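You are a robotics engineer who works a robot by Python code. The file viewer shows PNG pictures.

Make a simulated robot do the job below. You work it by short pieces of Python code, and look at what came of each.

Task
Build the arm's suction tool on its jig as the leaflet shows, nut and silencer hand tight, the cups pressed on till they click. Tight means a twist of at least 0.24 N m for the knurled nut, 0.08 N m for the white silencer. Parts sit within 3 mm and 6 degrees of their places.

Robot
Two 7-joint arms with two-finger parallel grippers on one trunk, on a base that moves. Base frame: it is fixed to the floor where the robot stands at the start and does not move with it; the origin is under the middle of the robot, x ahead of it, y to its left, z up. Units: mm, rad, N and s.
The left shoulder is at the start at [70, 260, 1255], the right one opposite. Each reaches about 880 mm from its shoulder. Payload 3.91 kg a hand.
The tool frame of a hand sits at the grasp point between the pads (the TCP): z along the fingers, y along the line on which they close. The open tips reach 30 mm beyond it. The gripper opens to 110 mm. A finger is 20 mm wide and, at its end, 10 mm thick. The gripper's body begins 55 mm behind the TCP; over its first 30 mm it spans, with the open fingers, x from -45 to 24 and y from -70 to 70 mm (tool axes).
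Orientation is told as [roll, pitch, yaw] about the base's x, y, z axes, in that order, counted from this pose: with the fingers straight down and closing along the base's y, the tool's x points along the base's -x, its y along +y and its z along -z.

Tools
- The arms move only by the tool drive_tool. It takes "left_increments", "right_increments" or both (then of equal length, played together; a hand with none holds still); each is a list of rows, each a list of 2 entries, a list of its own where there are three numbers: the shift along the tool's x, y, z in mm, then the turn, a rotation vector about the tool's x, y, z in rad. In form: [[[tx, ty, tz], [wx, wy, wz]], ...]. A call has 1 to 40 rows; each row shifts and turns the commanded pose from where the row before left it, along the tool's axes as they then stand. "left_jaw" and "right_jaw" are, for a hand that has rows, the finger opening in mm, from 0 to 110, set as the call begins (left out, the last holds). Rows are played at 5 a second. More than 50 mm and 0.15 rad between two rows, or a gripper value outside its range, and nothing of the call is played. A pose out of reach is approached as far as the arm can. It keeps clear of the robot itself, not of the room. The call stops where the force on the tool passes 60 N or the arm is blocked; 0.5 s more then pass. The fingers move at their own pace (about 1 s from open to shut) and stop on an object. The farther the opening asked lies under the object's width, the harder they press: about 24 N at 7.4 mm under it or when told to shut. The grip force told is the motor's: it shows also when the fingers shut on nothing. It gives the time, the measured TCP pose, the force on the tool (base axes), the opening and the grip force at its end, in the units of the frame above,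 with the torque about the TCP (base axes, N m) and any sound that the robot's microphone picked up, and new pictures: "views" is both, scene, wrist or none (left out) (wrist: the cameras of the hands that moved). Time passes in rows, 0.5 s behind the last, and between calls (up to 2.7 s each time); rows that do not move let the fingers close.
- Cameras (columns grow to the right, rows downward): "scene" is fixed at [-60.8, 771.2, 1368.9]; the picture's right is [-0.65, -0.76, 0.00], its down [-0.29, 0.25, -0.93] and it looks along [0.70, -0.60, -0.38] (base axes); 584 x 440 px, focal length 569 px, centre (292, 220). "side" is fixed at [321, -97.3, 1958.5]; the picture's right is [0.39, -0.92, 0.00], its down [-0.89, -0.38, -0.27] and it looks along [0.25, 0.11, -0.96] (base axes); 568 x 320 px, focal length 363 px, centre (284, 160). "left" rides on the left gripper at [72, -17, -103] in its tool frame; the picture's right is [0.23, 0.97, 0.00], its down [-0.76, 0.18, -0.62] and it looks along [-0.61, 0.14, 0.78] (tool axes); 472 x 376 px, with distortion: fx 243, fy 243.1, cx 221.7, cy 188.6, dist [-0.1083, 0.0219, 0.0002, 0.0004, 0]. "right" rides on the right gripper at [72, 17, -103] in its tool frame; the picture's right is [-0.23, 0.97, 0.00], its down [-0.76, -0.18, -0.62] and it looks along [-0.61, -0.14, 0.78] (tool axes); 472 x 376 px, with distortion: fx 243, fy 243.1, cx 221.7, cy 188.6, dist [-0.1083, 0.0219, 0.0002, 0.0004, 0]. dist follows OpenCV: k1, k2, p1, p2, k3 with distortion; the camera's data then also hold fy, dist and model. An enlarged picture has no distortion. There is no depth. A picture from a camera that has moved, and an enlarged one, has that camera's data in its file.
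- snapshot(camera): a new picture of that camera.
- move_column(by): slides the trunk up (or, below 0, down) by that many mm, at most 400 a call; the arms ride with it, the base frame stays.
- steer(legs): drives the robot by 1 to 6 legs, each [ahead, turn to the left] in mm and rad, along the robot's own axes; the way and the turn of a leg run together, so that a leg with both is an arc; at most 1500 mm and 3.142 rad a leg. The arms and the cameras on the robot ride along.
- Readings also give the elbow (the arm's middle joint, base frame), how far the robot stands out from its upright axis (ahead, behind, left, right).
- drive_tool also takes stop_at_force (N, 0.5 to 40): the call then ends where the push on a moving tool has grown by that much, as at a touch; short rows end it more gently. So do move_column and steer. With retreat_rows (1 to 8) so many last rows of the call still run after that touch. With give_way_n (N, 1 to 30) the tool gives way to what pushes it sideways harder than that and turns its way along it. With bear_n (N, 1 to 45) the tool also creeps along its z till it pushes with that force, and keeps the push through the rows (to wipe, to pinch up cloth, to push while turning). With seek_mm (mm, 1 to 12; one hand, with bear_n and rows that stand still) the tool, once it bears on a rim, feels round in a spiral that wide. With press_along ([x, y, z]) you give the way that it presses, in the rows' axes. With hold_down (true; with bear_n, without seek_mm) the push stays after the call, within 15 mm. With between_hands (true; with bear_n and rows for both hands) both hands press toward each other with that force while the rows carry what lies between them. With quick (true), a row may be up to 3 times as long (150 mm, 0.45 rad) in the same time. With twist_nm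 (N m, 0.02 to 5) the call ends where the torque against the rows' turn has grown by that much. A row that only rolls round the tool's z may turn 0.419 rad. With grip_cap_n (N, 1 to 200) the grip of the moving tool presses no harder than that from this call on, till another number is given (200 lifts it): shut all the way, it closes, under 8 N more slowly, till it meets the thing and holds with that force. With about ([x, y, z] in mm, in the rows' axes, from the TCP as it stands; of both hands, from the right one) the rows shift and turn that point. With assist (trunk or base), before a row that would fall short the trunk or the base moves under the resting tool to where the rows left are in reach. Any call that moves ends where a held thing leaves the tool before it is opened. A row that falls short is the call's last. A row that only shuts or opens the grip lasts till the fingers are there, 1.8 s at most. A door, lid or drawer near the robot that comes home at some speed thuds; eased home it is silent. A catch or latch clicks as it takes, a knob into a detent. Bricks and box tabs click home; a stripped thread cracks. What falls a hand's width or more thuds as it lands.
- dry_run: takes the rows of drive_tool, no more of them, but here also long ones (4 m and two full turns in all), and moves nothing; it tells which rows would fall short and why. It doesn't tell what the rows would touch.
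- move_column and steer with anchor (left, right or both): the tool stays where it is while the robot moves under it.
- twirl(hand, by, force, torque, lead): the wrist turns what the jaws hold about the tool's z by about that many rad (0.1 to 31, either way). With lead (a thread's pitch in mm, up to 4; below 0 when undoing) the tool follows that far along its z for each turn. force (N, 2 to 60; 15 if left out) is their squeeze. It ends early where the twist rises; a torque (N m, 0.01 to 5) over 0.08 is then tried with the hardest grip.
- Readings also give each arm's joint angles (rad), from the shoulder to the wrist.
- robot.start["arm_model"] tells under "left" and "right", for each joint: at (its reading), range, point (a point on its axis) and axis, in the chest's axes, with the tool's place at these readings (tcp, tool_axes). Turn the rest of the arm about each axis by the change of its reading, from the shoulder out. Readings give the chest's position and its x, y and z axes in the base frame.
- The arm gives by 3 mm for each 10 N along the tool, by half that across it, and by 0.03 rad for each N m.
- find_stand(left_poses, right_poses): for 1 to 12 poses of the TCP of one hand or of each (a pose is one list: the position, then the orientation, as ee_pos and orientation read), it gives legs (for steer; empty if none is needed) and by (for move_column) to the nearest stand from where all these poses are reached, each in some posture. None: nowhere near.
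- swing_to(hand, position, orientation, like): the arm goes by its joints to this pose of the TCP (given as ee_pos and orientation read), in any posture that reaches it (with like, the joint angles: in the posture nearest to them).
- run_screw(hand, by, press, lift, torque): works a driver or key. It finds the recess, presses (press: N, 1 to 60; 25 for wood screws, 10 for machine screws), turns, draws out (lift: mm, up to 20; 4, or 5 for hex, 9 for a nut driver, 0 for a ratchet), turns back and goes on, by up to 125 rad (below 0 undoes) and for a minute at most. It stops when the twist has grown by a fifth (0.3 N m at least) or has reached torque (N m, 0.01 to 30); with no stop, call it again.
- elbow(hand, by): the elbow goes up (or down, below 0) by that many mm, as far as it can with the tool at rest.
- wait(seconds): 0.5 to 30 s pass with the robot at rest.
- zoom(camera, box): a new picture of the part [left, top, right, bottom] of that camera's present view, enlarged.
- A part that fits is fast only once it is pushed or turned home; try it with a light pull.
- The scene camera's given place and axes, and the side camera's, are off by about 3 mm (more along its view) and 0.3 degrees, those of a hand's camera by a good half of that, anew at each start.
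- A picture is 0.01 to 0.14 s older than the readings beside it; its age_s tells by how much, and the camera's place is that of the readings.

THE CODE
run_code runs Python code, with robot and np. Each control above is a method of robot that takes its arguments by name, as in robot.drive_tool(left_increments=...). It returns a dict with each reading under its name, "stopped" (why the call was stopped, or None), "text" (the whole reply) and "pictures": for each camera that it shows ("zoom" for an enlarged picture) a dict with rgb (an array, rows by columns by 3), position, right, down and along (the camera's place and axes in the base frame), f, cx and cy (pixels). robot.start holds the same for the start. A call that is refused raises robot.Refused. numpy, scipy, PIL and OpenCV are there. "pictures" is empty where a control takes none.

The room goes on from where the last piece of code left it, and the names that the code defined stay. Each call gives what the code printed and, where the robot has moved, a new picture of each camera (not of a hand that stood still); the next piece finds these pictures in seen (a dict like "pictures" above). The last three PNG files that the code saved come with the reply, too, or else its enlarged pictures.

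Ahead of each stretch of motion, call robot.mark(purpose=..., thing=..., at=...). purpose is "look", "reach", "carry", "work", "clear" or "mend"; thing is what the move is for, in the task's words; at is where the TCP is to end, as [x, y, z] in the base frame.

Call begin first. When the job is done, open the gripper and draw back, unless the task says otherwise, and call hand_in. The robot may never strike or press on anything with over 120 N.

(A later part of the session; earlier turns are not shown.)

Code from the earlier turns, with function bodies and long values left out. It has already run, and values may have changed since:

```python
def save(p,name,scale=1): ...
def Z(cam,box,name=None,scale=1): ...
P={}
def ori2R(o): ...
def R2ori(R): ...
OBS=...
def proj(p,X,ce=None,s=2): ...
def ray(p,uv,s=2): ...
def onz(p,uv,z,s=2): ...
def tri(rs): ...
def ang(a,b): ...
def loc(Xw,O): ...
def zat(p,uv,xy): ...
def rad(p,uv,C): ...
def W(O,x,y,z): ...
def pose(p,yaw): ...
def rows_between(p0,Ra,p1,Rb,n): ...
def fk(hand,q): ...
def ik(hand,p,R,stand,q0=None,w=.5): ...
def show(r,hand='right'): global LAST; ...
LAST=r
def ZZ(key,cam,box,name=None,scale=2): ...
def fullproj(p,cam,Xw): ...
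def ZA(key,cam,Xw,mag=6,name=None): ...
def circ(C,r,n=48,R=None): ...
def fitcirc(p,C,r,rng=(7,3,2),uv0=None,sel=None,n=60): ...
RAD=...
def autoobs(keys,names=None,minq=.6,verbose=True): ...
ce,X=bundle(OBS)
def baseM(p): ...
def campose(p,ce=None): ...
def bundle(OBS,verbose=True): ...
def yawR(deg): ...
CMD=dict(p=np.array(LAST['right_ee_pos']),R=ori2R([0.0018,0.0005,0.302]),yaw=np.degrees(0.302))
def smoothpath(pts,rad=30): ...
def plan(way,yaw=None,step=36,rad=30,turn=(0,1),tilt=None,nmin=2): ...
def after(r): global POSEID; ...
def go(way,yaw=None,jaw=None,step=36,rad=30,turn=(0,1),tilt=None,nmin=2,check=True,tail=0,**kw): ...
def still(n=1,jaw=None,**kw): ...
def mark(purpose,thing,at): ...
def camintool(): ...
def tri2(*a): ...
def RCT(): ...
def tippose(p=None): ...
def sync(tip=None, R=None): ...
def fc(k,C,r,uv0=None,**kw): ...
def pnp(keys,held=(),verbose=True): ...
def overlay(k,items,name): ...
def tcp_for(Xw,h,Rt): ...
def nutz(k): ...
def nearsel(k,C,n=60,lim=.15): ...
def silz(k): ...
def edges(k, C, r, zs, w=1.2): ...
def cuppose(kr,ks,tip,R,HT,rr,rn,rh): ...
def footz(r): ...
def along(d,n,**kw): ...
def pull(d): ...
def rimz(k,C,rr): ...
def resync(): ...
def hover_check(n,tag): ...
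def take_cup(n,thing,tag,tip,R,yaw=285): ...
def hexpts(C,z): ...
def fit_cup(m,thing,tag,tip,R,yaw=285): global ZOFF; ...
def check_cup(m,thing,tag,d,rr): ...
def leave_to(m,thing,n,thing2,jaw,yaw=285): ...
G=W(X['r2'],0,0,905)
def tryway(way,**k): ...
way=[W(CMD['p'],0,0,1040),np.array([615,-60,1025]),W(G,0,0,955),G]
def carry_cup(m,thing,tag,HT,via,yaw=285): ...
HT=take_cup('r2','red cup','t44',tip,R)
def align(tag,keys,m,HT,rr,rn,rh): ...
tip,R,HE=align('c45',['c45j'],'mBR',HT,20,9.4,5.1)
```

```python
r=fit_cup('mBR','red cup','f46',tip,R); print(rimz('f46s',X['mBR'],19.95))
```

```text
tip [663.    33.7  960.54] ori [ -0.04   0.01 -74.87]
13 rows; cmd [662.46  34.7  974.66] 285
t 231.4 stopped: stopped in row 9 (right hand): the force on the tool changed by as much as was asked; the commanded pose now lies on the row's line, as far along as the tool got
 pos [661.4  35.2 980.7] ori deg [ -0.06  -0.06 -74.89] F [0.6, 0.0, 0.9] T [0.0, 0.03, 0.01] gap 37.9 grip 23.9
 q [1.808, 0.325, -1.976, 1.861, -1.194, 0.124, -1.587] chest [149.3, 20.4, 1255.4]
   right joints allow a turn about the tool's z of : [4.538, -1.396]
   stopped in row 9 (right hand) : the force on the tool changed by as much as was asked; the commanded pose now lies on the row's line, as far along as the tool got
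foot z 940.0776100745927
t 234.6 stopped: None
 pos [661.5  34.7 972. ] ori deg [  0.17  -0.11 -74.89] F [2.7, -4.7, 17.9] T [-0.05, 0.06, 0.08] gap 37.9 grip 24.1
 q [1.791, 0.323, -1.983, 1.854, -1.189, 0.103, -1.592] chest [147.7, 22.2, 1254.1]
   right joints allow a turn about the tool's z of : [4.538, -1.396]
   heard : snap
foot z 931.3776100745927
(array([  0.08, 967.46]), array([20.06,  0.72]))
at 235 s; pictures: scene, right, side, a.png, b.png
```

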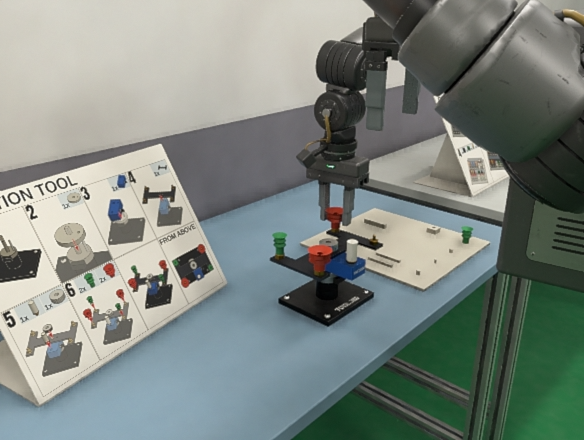

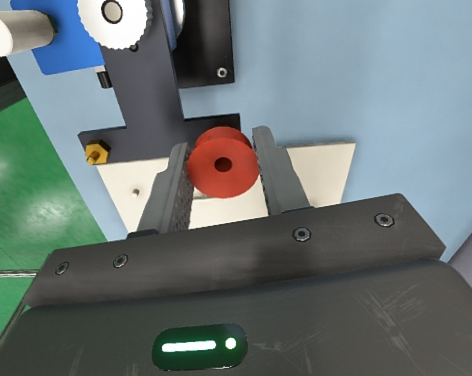

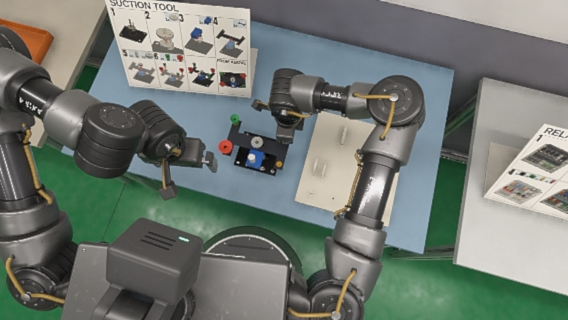

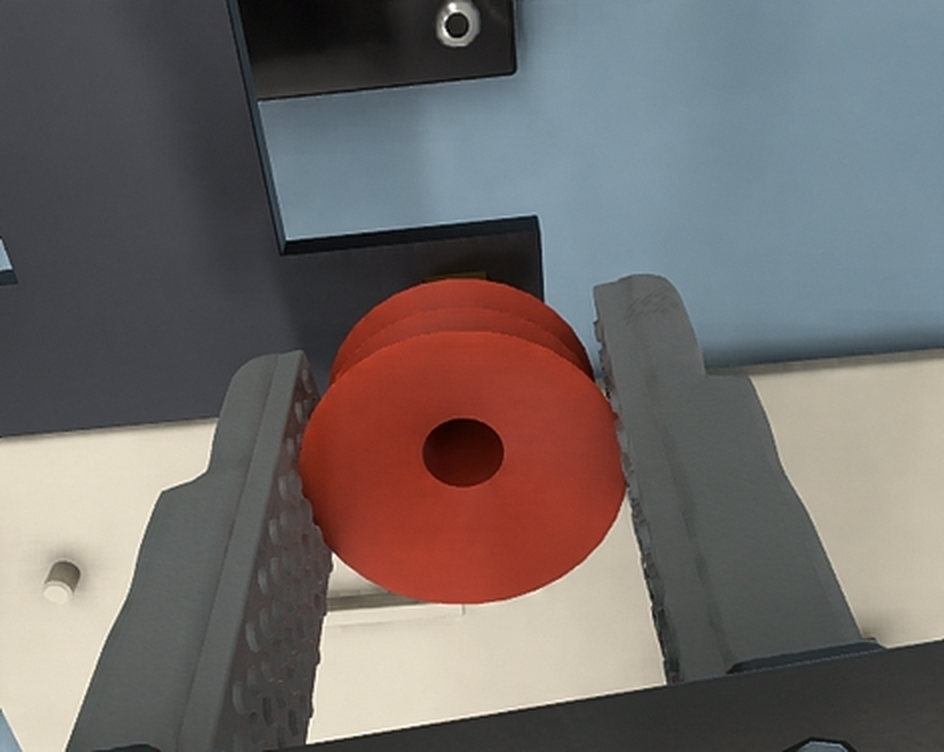

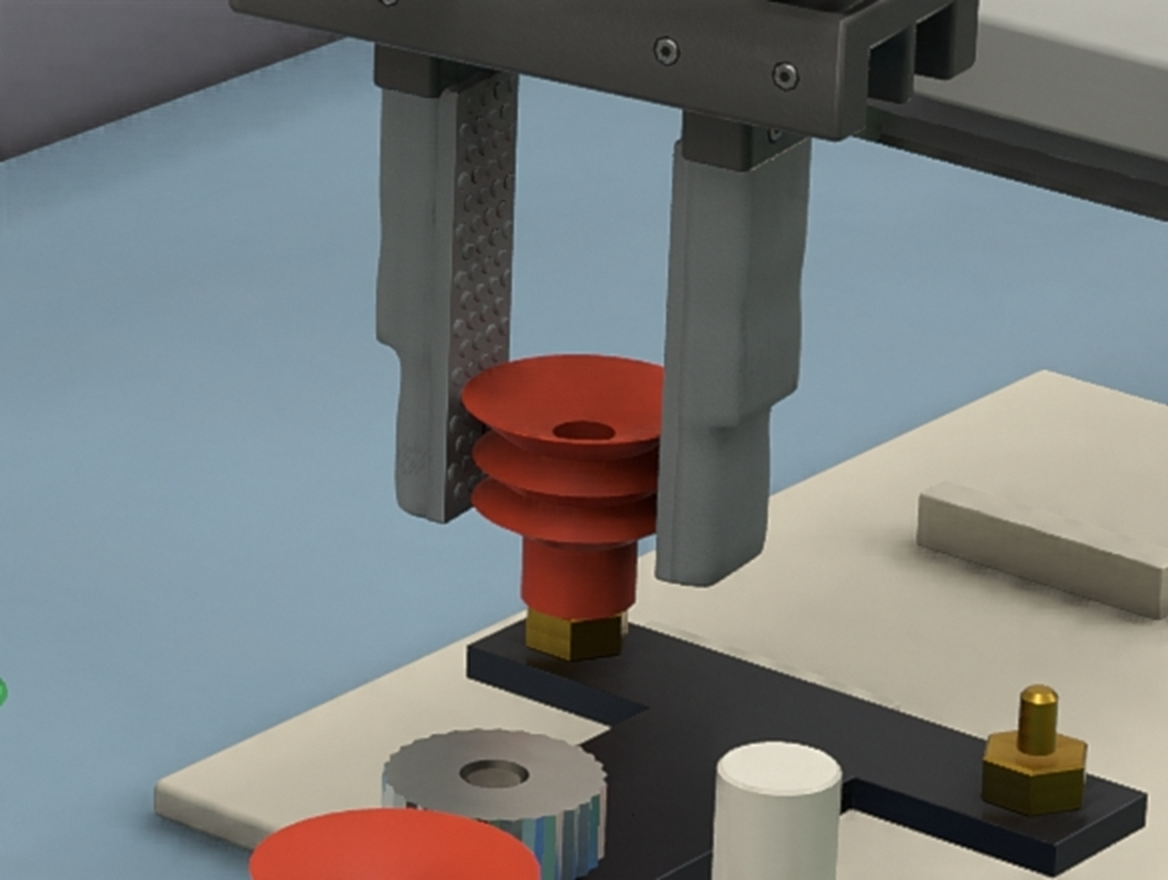

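```python
ok=check_cup('mBR','red cup','p47',7.8,19.95); print(ok)
if ok:
    mark('clear','red cup',W(X['mBR'],0,0,1020)); still(1,jaw=50); resync()
    G=W(X['g2'],0,0,905)
    way=[W(CMD['p'],0,0,1040),np.array([635,-170,995]),W(G,0,0,945),G]
    if tryway(way,yaw=285,rad=[34,90,38],step=36):
        mark('reach','green cup',W(G,0,0,869.5))
        r=go(way,yaw=285,rad=[34,90,38],step=36)
        tip,R=hover_check('g2','h48'); ZZ('sc48j','scene',[255,195,402,305],'c.png'); print(rimz('sc48j',X['mBR'],19.95))
```

```text
t 235.9 stopped: None
 pos [661.6  34.7 972.1] ori deg [  0.11  -0.11 -74.89] F [1.1, -2.3, -2.0] T [0.01, -0.15, 0.01] gap 37.9 grip 23.9
 q [1.792, 0.323, -1.979, 1.861, -1.19, 0.103, -1.587] chest [149.0, 21.8, 1254.7]
   left_mean force : [0.19, -0.21, 0.71]
   right_mean force : [1.68, -2.26, -1.18]
   right joints allow a turn about the tool's z of : [4.538, -1.396]
(array([ -0.23, 967.55]), array([19.81,  0.65])) rise 0.10000000000002274
False
at 236 s; pictures: scene, side, 328_zoom.png
```

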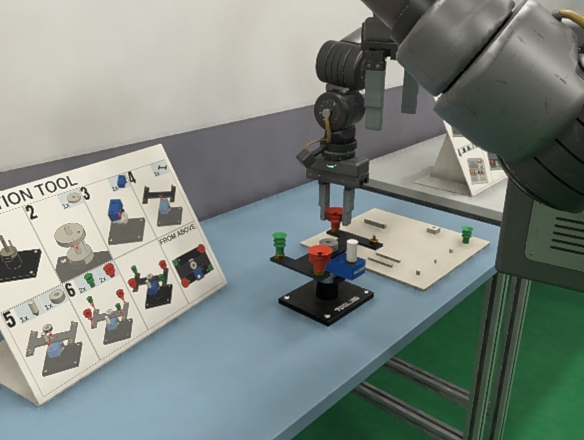

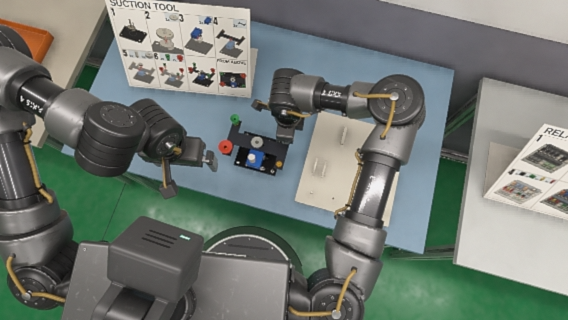

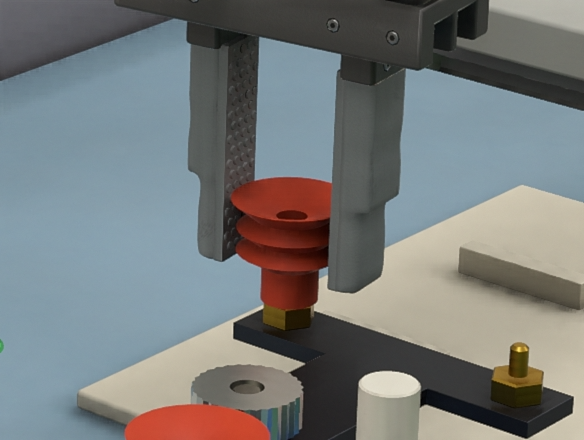

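```python
def pull(d):
    n=4 if d>3 else 1; return after(robot.drive_tool(right_increments=[[[0,0,-d/n],[0,0,0]]]*n+[[[0,0,0],[0,0,0]]]*2))
ok=check_cup('mBR','red cup','p47',1.1,19.95); print(ok)
if ok:
    mark('clear','red cup',W(X['mBR'],0,0,1020)); still(1,jaw=50); resync()
    G=W(X['g2'],0,0,905)
    way=[W(CMD['p'],0,0,1040),np.array([635,-170,995]),W(G,0,0,945),G]
    if tryway(way,yaw=285,rad=[30,90,38],step=36):
        mark('reach','green cup',W(G,0,0,869.5))
        r=go(way,yaw=285,rad=[30,90,38],step=36)
        tip,R=hover_check('g2','h48'); ZZ('sc48j','scene',[255,195,402,305],'c.png'); print(rimz('sc48j',X['mBR'],19.95))
```

```text
t 236.6 stopped: None
 pos [661.6  34.7 972.1] ori deg [  0.11  -0.11 -74.89] F [1.2, -2.0, -5.2] T [0.04, -0.1, -0.02] gap 37.9 grip 24.3
 q [1.792, 0.323, -1.979, 1.862, -1.19, 0.103, -1.585] chest [149.2, 21.8, 1254.7]
   left_mean force : [-0.01, -0.14, -0.01]
   right_mean force : [0.73, -1.82, -4.52]
   right joints allow a turn about the tool's z of : [4.538, -1.396]
(array([  0.2, 967.8]), array([19.91,  0.68])) rise 0.0
True
t 238.3 stopped: None
 pos [660.4  36.7 972.2] ori deg [  0.11  -0.11 -74.89] F [0.4, -0.1, -0.3] T [0.03, 0.02, 0.01] gap 50.1 grip 0.0
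 q [1.791, 0.321, -1.979, 1.861, -1.19, 0.101, -1.585] chest [148.6, 22.0, 1254.8]
   left_mean force : [-0.33, 0.09, -0.06]
   right_mean force : [0.61, -1.02, -0.42]
   right joints allow a turn about the tool's z of : [4.538, -1.396]
tip [661.97  35.96 943.6 ] ori [  0.11  -0.11 -74.89]
every row is in reach
15 rows; cmd [ 578.93 -304.5   905.  ] 285
t 241.8 stopped: None
 pos [ 576.7 -305.   906. ] ori deg [ -0.06   0.   -75.23] F [-0.3, -0.7, 0.3] T [-0.01, 0.0, 0.01] gap 50.1 grip 0.1
 q [1.794, 1.316, -2.238, 2.313, -1.19, -0.253, -2.166] chest [147.6, 22.9, 1253.4]
   right joints allow a turn about the tool's z of : [5.061, -0.698]
scene (array([576.94, 489.52]), np.float64(13.382769871660097), np.float64(0.8666666666666667), array([ 0.11, -0.18]))
h48a g2 r 13.47 q 0.95 [-2.01  2.28] 
h48a g2h r 3.12 q 1.00 [-2.01  2.07] 
pnp [ 0.43 -0.38 -0.08 -0.41 -0.77 -0.02] res [-0.01 -0.13  0.09  0.06] 
 tip [ 578.04 -304.87  876.96] ori [  0.02   0.03 -75.18] tip-reading [1.37 0.14 0.96]
[ 0.13  0.94 13.51]
(array([ -0.02, 967.52]), array([19.84,  1.  ]))
at 242 s; pictures: scene, right, side, a.png, b.png, c.png
```

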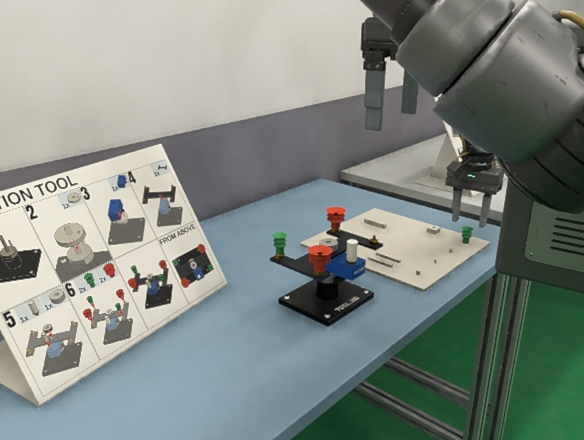

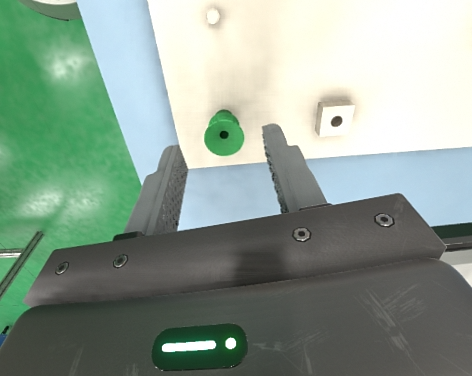

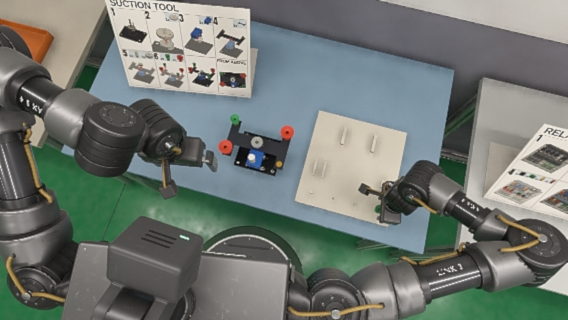

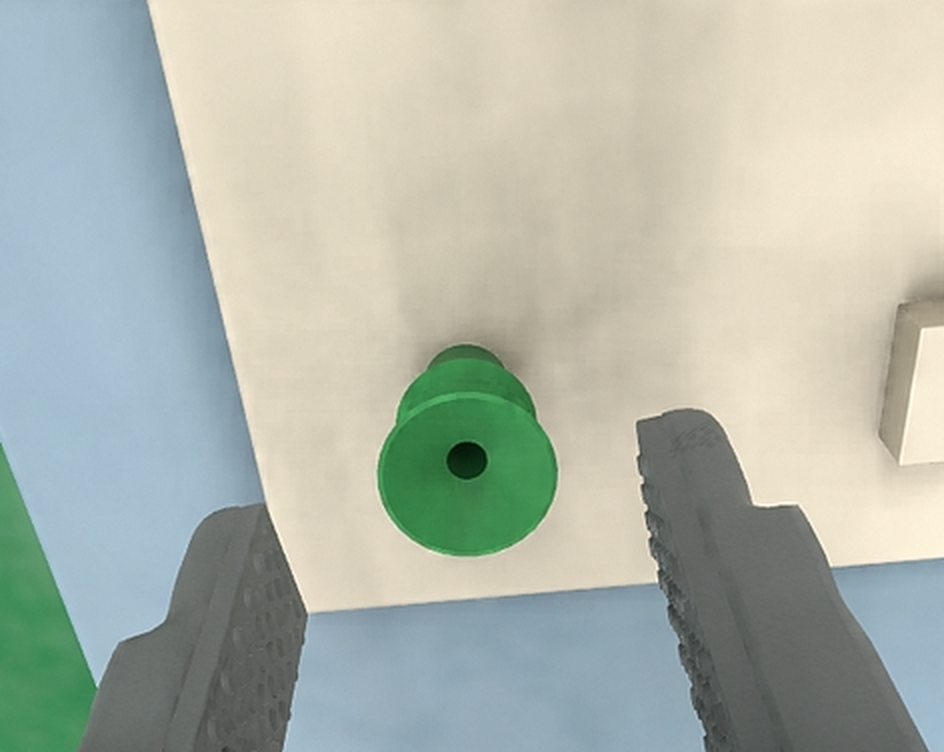

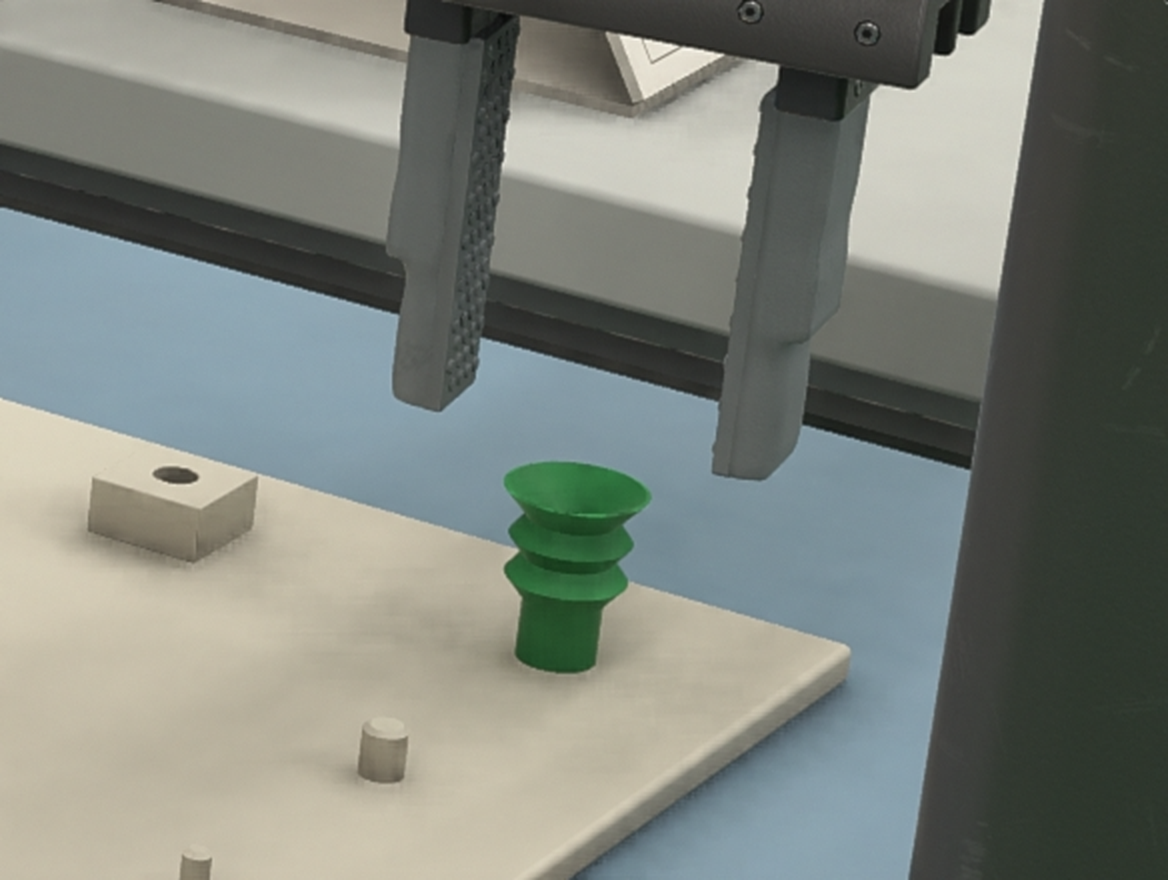

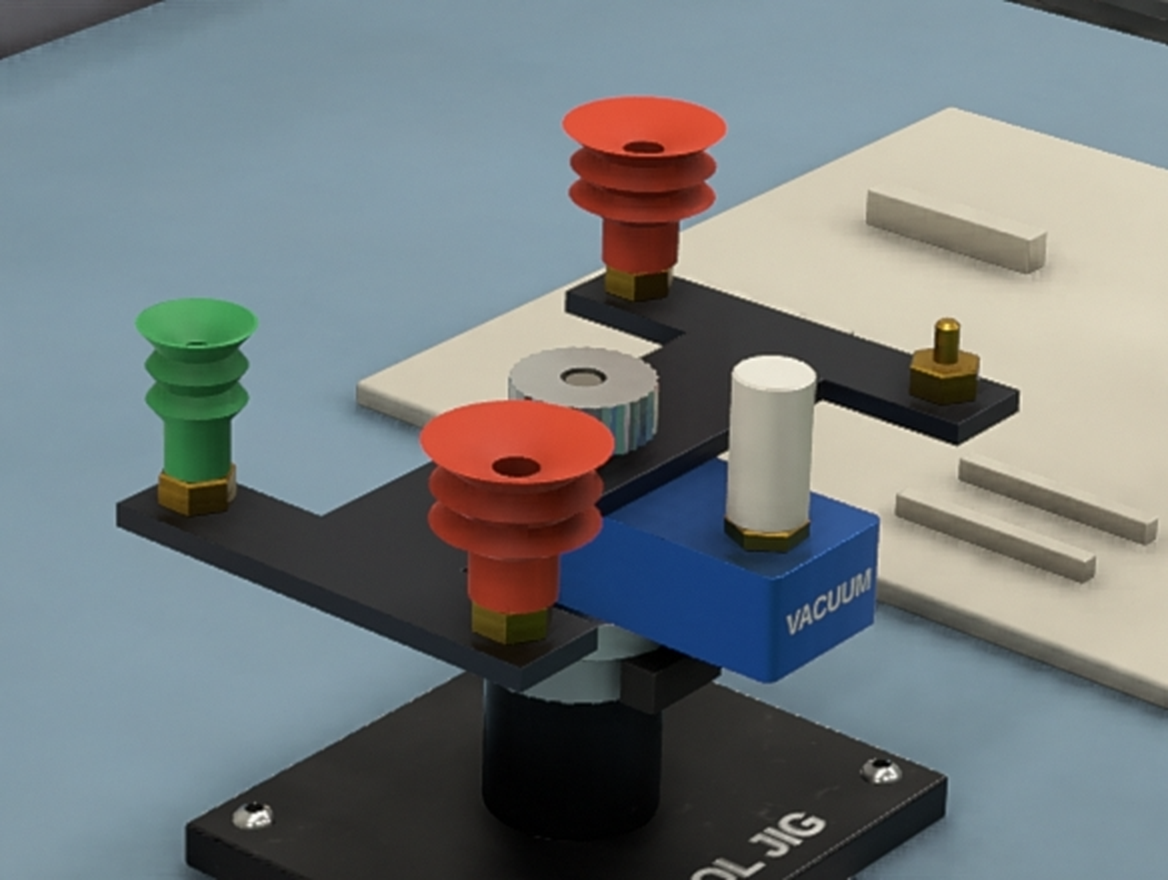

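```python
ps=dict(robot.start['pictures']['scene'],cam='scene'); pd=dict(robot.start['pictures']['side'],cam='side')
cn=tri([ray(ps,(434,95),1),ray(pd,(543,124),1)]); print('leaflet top corner',cn,'elbow',LAST['right_elbow'])
assert LAST['right_elbow'][2]-cn[2]>150
HT=take_cup('g2','green cup','t49',tip,R)
carry_cup('mFR','green cup','c50',HT,[595,-75,1005])
ZZ('c50j','right',[170,0,440,215],'c.png');
```

```text
leaflet top corner [ 895.91 -575.87 1090.12] elbow [515.8, -511.0, 1263.1]
tip [ 578.04 -304.87  876.96] ori [  0.02   0.03 -75.18]
7 rows; cmd [ 578.93 -304.5   869.5 ] 285
t 243.6 stopped: None
 pos [ 576.6 -303.4  868.6] ori deg [ -0.06   0.11 -75.23] F [-0.1, 0.0, 0.6] T [0.0, -0.02, -0.03] gap 50.1 grip 0.0
 q [1.599, 1.292, -2.161, 2.238, -1.103, -0.328, -2.229] chest [147.6, 22.8, 1253.5]
   right joints allow a turn about the tool's z of : [5.236, -0.698]
t49a g2 r 13.53 q 0.97 [-4.68  0.28] 
t49a g2h r 3.14 q 1.00 [-4.73 -0.09] 
pnp [ 0.63 -0.04  0.02 -0.18 -0.4   0.33] res [-0.09 -0.22  0.19  0.22] 
 tip [ 578.   -303.62  840.  ] ori [ -0.03   0.12 -75.17] tip-reading [ 1.44 -0.27  1.4 ]
[ -1.04   0.66 -23.46]
t 244.3 stopped: None
 pos [ 577.  -303.7  868.3] ori deg [ -0.06   0.11 -75.17] F [-0.1, -0.7, 0.5] T [0.0, -0.04, -0.01] gap 25.5 grip 23.7
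 q [1.597, 1.293, -2.161, 2.236, -1.103, -0.328, -2.236] chest [147.6, 22.9, 1253.6]
   left_mean force : [-0.06, -0.17, 0.17]
   right_mean force : [0.1, 0.19, 0.83]
   right joints allow a turn about the tool's z of : [5.236, -0.698]
tip [ 578.   -303.62  840.  ] ori [ -0.03   0.12 -75.17]
16 rows; cmd [572.85  22.9  989.54] 285
t 247.9 stopped: None
 pos [570.9  23.8 987.1] ori deg [  0.06   0.34 -75.17] F [-0.4, -0.1, -0.7] T [0.0, -0.01, 0.0] gap 25.5 grip 23.6
 q [1.82, 0.304, -1.922, 2.201, -1.208, 0.035, -1.236] chest [148.3, 21.7, 1254.4]
   right joints allow a turn about the tool's z of : [4.189, -1.745]
at 248 s; pictures: scene, right, side, a.png, b.png, c.png
```

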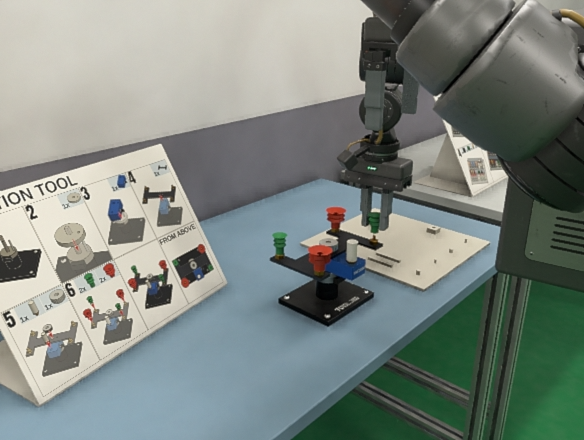

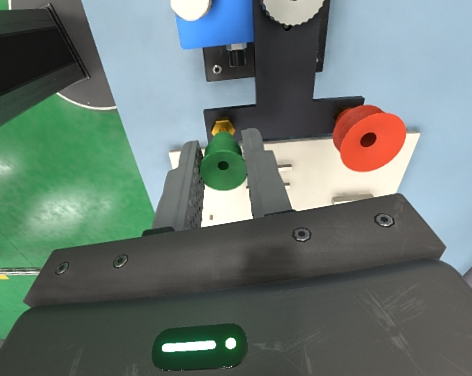

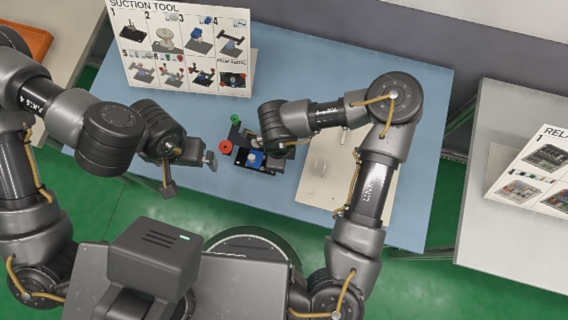

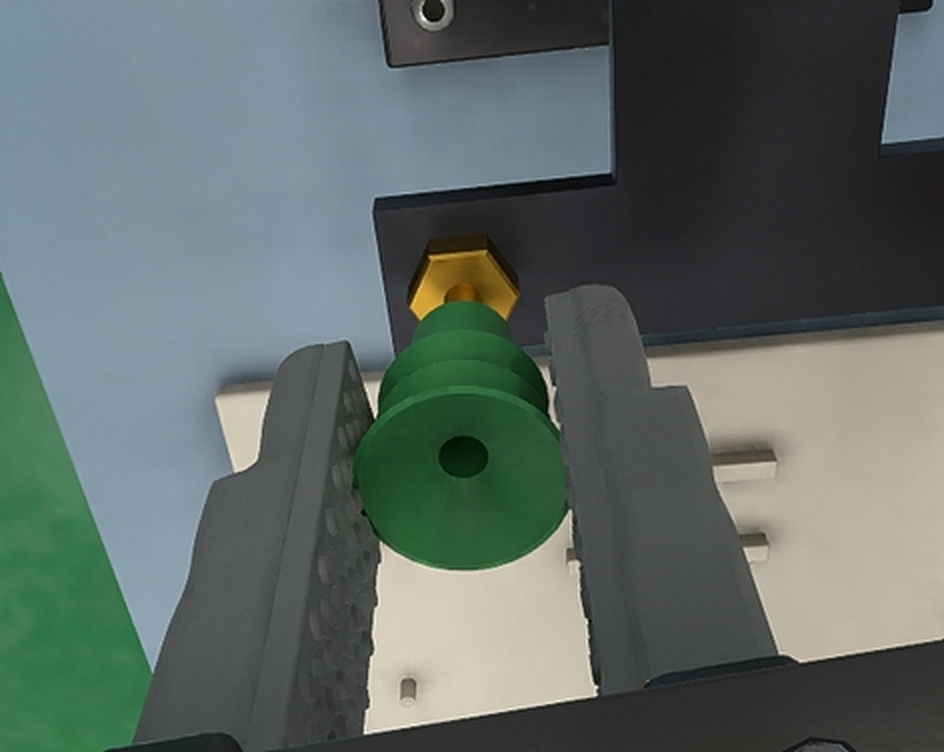

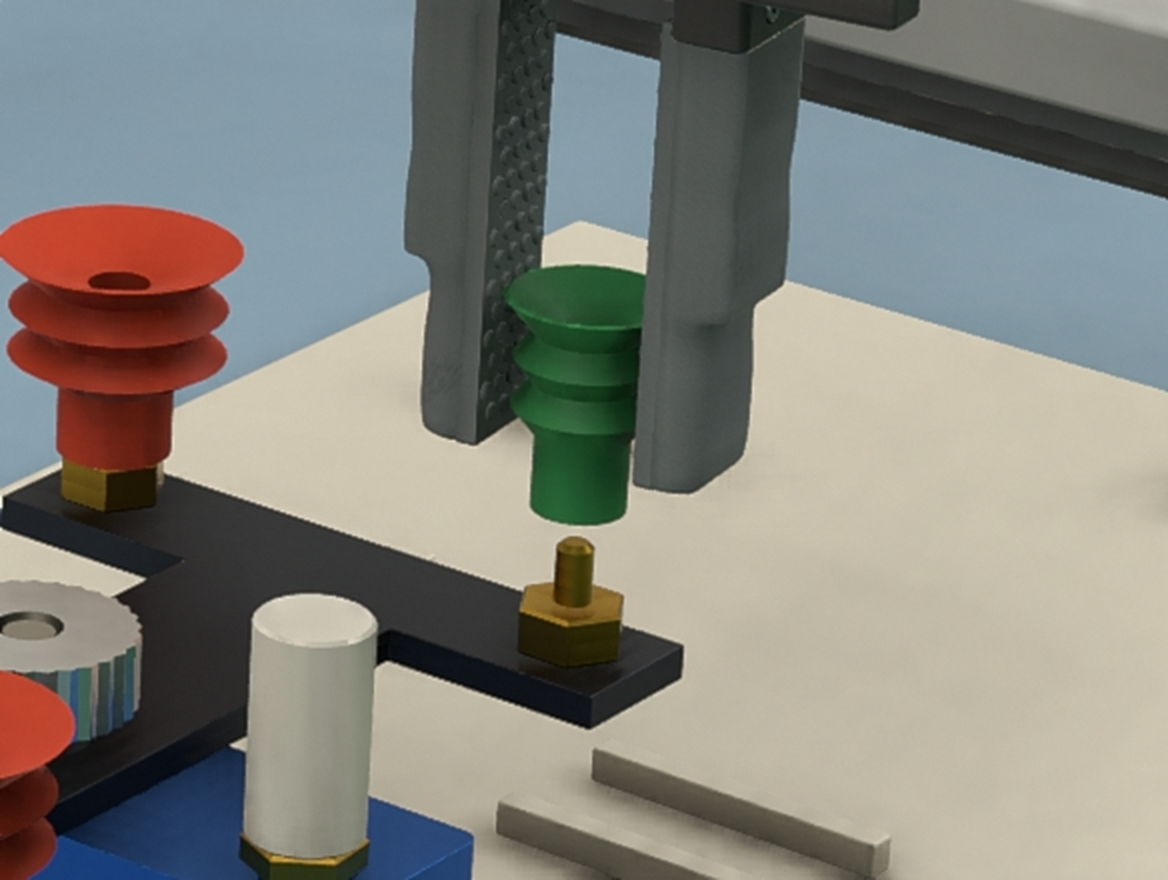

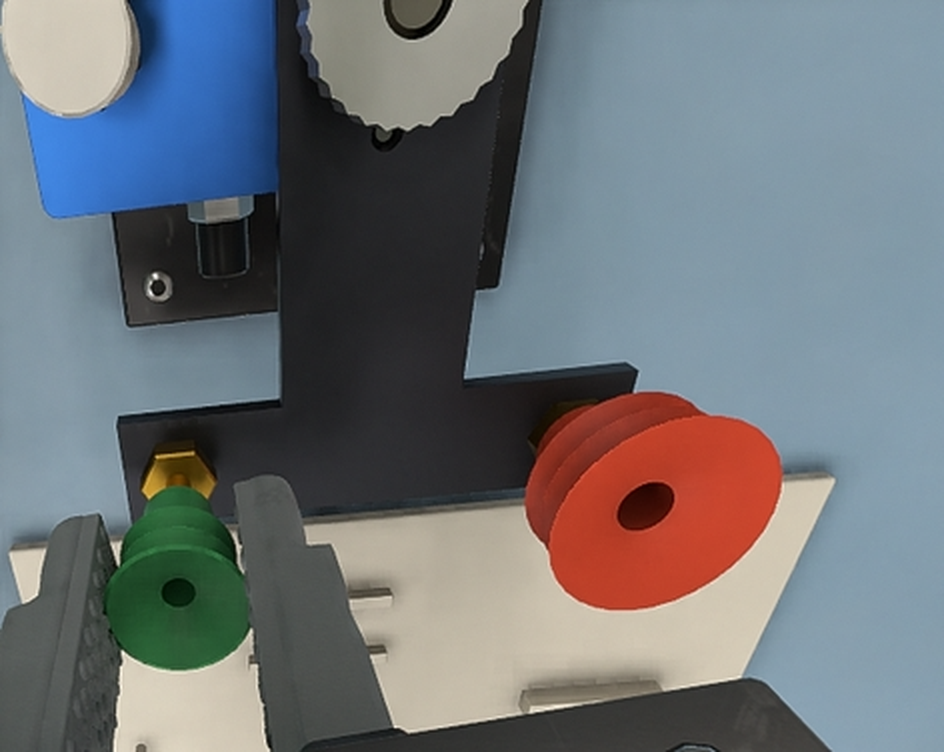

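```python
X['RBRh']=W(X['mBR'],0,0,961.55); RAD['RBRh']=5.1; X['xFR']=W(X['mFR'],0,0,932.3)
autoobs(['c50j'],names=['RBRh','sFR']); OBS['c50a']={'xFR':(464.,299.)}
tip,R,HE=align('c50',['c50j','c50a'],'mFR',HT,13.5,7.45,3.1)
off=tip+R@HE-X['mFR']; assert np.linalg.norm(off[:2])<2.5
r=fit_cup('mFR','green cup','f51',tip,R); print(rimz('f51s',X['mFR'],13.45))
```

```text
c50j RBRh r 5.09 q 1.00 [-3.26  1.32] 
c50j sFR r 2.29 q 1.00 [-0.79  1.62] 
   c50a [463.43 457.2 ] r 3.15 q 1.00
   c50a [463.52 484.08] r 13.57 q 0.77
in hand: rim [ -0.87  -0.18 -23.46] hole [ -0.87  -0.15 -17.51]
   c50s [592.11 297.36] r 13.39 q 0.63
pnp [ 0.52  0.19 -0.82  0.77 -0.86 -0.24] res [-1.6  -0.98 -0.08 -0.23 -0.64  1.89  2.44  0.54] 
 tip [572.77  22.52 959.59] ori [ -0.05   0.21 -75.1 ] tip-reading [ 1.89 -1.46  2.49]
neck sideways -0.34 7.44
nipple sideways 0.02 2.94
foot - nipple [-0.03  0.    5.85]
tip [572.77  22.52 959.59] ori [ -0.05   0.21 -75.1 ]
13 rows; cmd [572.78  22.55 974.04] 285
t 249.9 stopped: stopped in row 8 (right hand): the force on the tool changed by as much as was asked; the commanded pose now lies on the row's line, as far along as the tool got
 pos [571.8  22.5 979.2] ori deg [  0.06   0.34 -75.17] F [-0.8, -0.3, -0.1] T [-0.02, 0.02, 0.0] gap 25.5 grip 23.9
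 q [1.803, 0.302, -1.93, 2.194, -1.206, 0.016, -1.243] chest [148.0, 22.1, 1254.4]
   right joints allow a turn about the tool's z of : [4.189, -1.745]
   stopped in row 8 (right hand) : the force on the tool changed by as much as was asked; the commanded pose now lies on the row's line, as far along as the tool got
foot z 940.1509765022437
t 253.2 stopped: None
 pos [571.6  23.  972.5] ori deg [  0.06   0.34 -75.17] F [3.3, -0.7, 18.8] T [-0.05, 0.13, 0.02] gap 25.5 grip 23.8
 q [1.782, 0.302, -1.937, 2.182, -1.204, -0.003, -1.255] chest [146.4, 21.9, 1254.5]
   right joints allow a turn about the tool's z of : [4.189, -1.745]
   heard : snap
foot z 933.4509765022436
(array([  0.21, 967.39]), array([13.38,  0.6 ]))
at 253 s; pictures: scene, right, side, a.png, b.png
```

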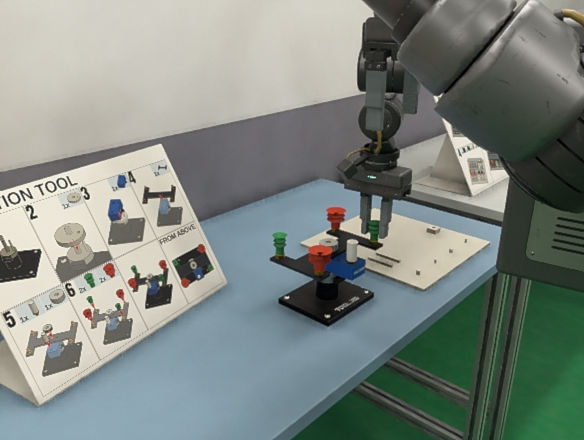

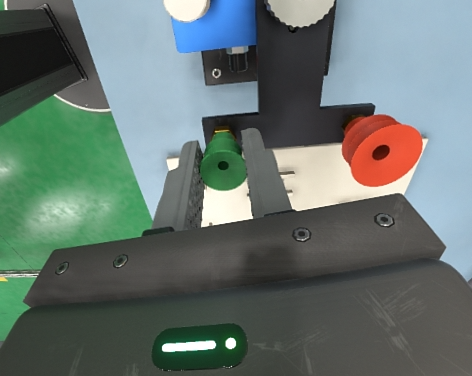

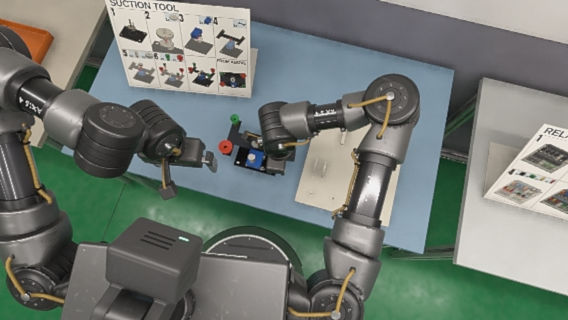

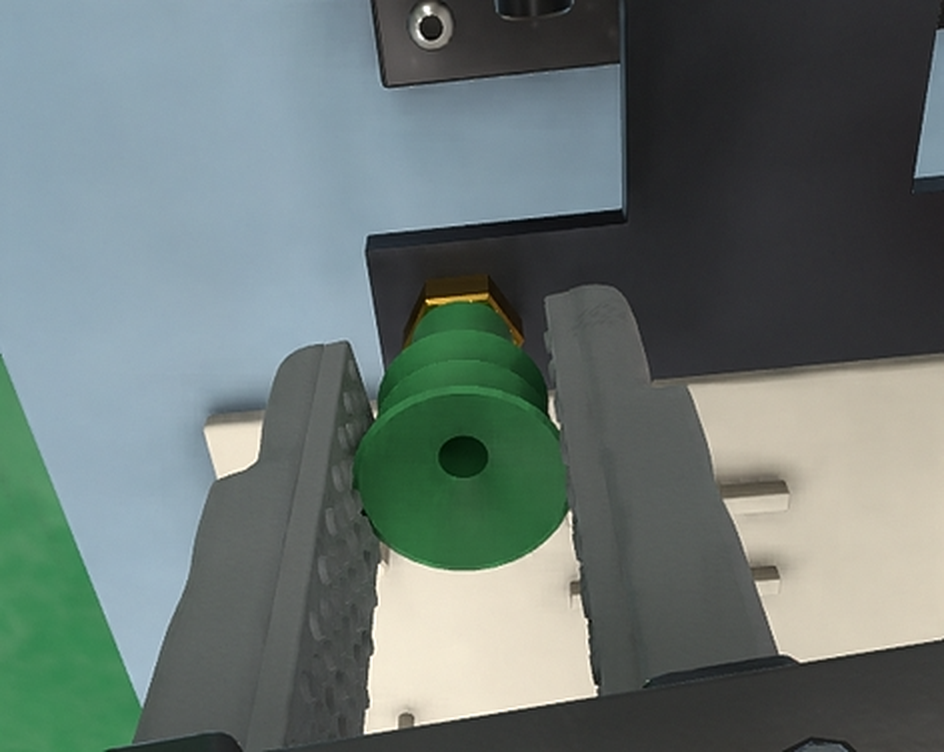

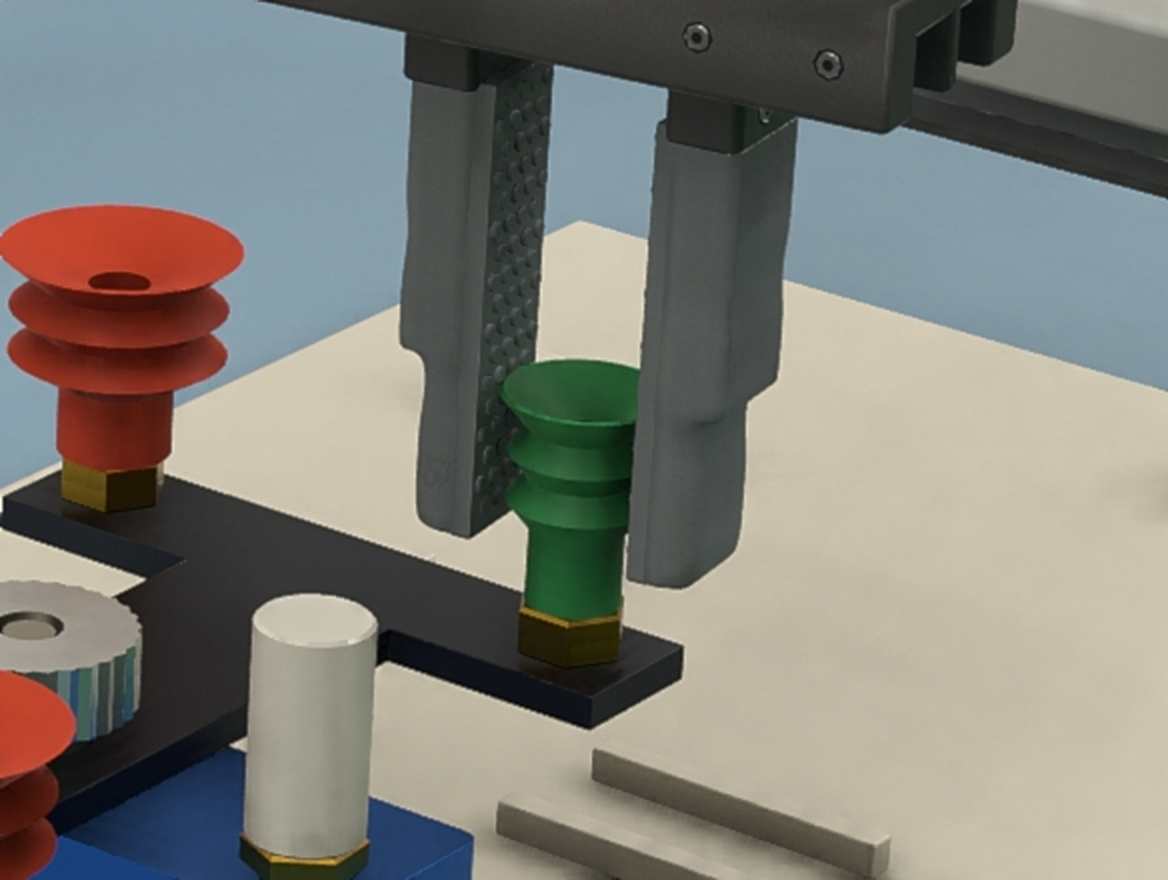

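```python
ok=check_cup('mFR','green cup','p52',8.5,13.45); print(ok)
if ok:
    E=np.array([670,-140,1085.])
    mark('clear','green cup',E); still(1,jaw=60); resync()
    way=[W(CMD['p'],0,0,1055),E]
    if tryway(way,yaw=285,rad=35,step=34):
        r=go(way,yaw=285,rad=35,step=34)
        ZZ('scF','scene',[255,195,402,305],'a.png'); ZZ('sdF','side',[197,108,322,178],'b.png'); ZZ('leaf','side',[205,55,260,98],'c.png')
        for m,rr in dict(mBL=13.45,mFL=19.95,mBR=19.95,mFR=13.45).items(): print(m,rimz('scF',X[m],rr))
        print('nut',nutz('scF'),'silencer',silz('scF'))
```

```text
t 254.5 stopped: None
 pos [571.7  23.1 972.6] ori deg [ -0.06   0.34 -75.17] F [0.0, -0.8, -2.6] T [0.02, 0.07, -0.03] gap 25.5 grip 23.9
 q [1.784, 0.3, -1.936, 2.185, -1.206, -0.002, -1.251] chest [147.7, 22.2, 1254.8]
   left_mean force : [-0.33, -0.13, 0.13]
   right_mean force : [-0.34, 0.23, -2.49]
   right joints allow a turn about the tool's z of : [4.189, -1.745]
(array([  0.06, 967.49]), array([13.34,  0.6 ])) rise 0.10000000000002274
True
t 255.4 stopped: None
 pos [572.9  21.9 973.5] ori deg [  0.06   0.23 -75.06] F [-0.9, -0.2, 0.5] T [-0.03, -0.03, 0.0] gap 60.3 grip 0.1
 q [1.787, 0.298, -1.936, 2.185, -1.208, 0.0, -1.251] chest [147.8, 22.2, 1254.9]
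   left_mean force : [-0.23, 0.14, 0.07]
   right_mean force : [-0.06, 0.33, -1.32]
   right joints allow a turn about the tool's z of : [4.189, -1.745]
tip [574.4   21.32 944.9 ] ori [  0.06   0.23 -75.06]
every row is in reach
10 rows; cmd [ 670. -140. 1085.] 285
t 258.3 stopped: None
 pos [ 667.6 -137.9 1083.3] ori deg [ -0.17  -0.17 -75.  ] F [0.2, 0.7, -1.3] T [0.0, -0.01, 0.01] gap 60.3 grip 0.0
 q [2.183, 0.756, -2.126, 2.143, -1.248, 0.309, -1.787] chest [147.7, 21.9, 1254.8]
   right joints allow a turn about the tool's z of : [4.712, -1.222]
mBL (array([ -0.01, 967.52]), array([13.34,  0.98]))
mFL (array([  0.02, 967.41]), array([19.93,  0.97]))
mBR (array([ -0.01, 967.51]), array([19.83,  1.  ]))
mFR (array([ -0.06, 967.49]), array([13.41,  0.95]))
nut ((np.float64(-0.17771755212734267), np.float64(941.3562826863654)), (np.float64(5.125325443709585), np.float64(1.0))) silencer ((np.float64(-0.0665590552965315), np.float64(958.4447268220596)), (np.float64(8.77743695238965), np.float64(1.0)))
at 258 s; pictures: scene, right, side, a.png, b.png, c.png
```

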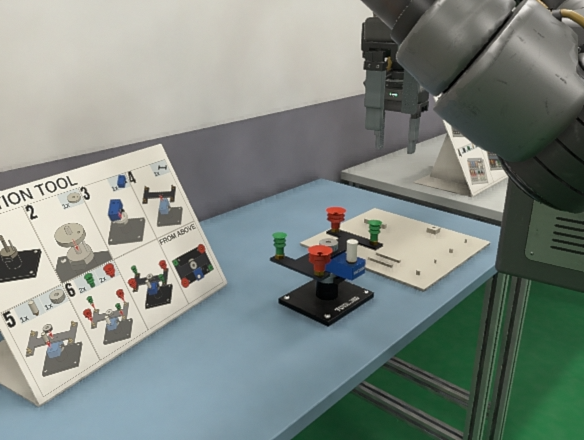

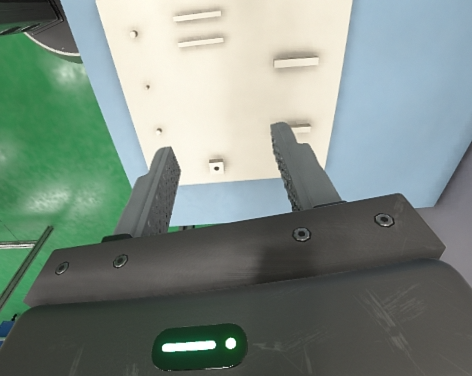

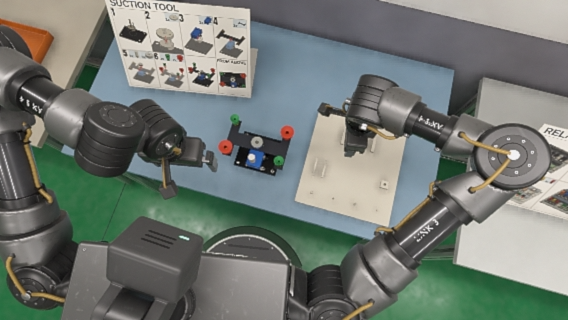

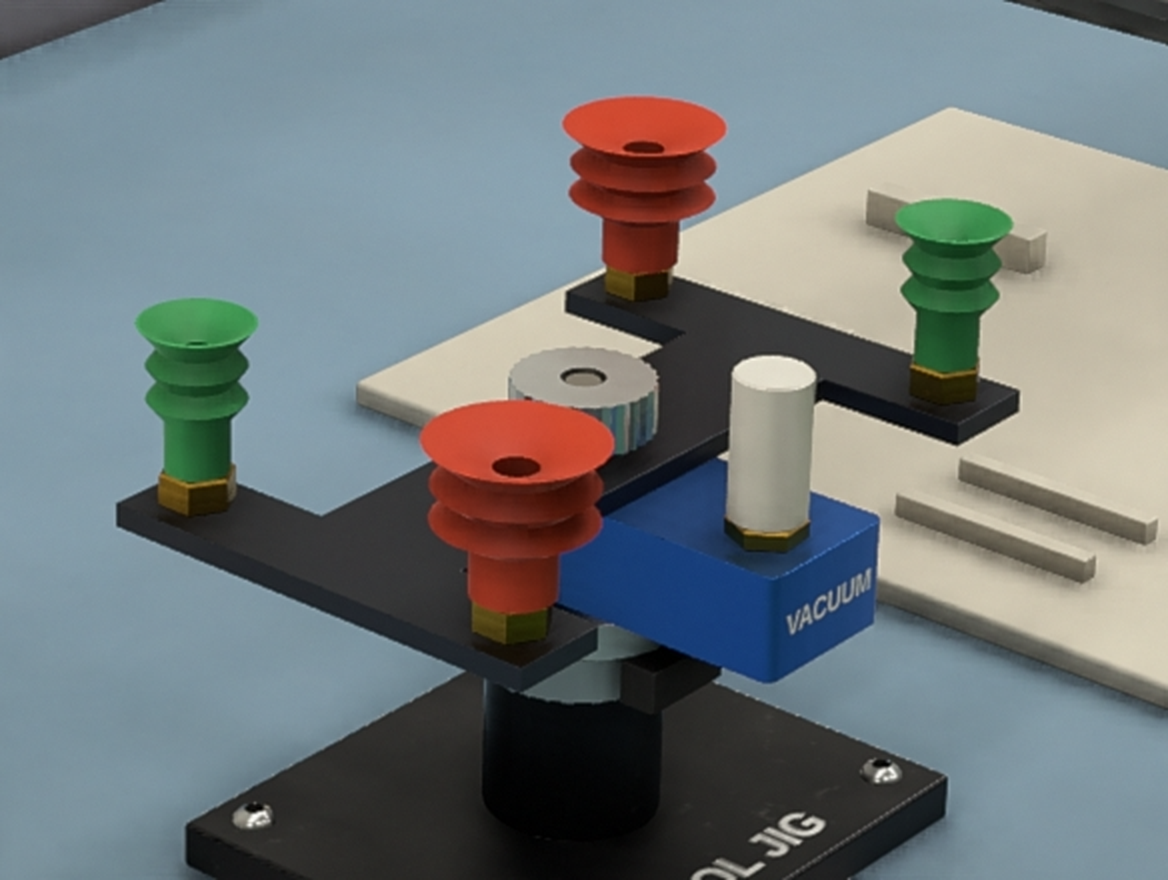

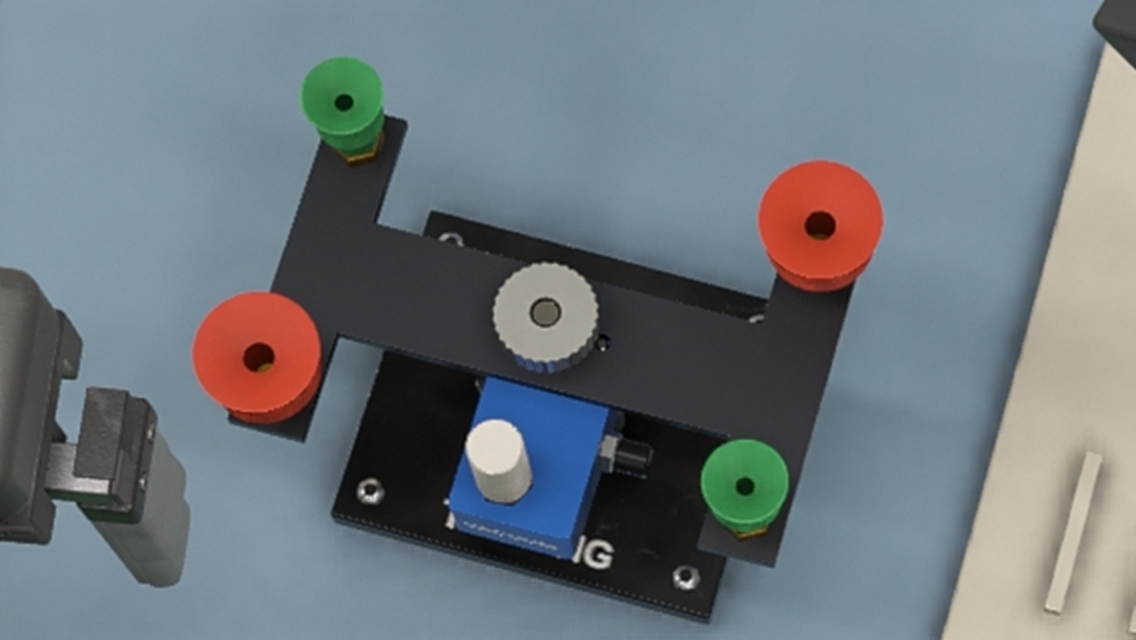

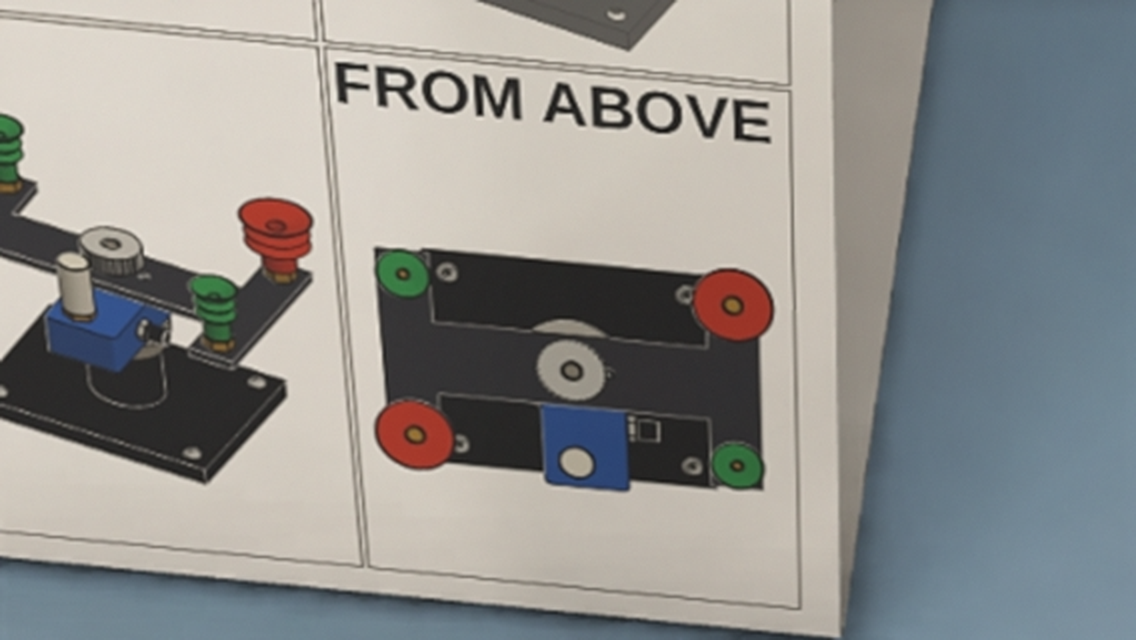

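Request:
hand_in()

```text
Handed in.
```

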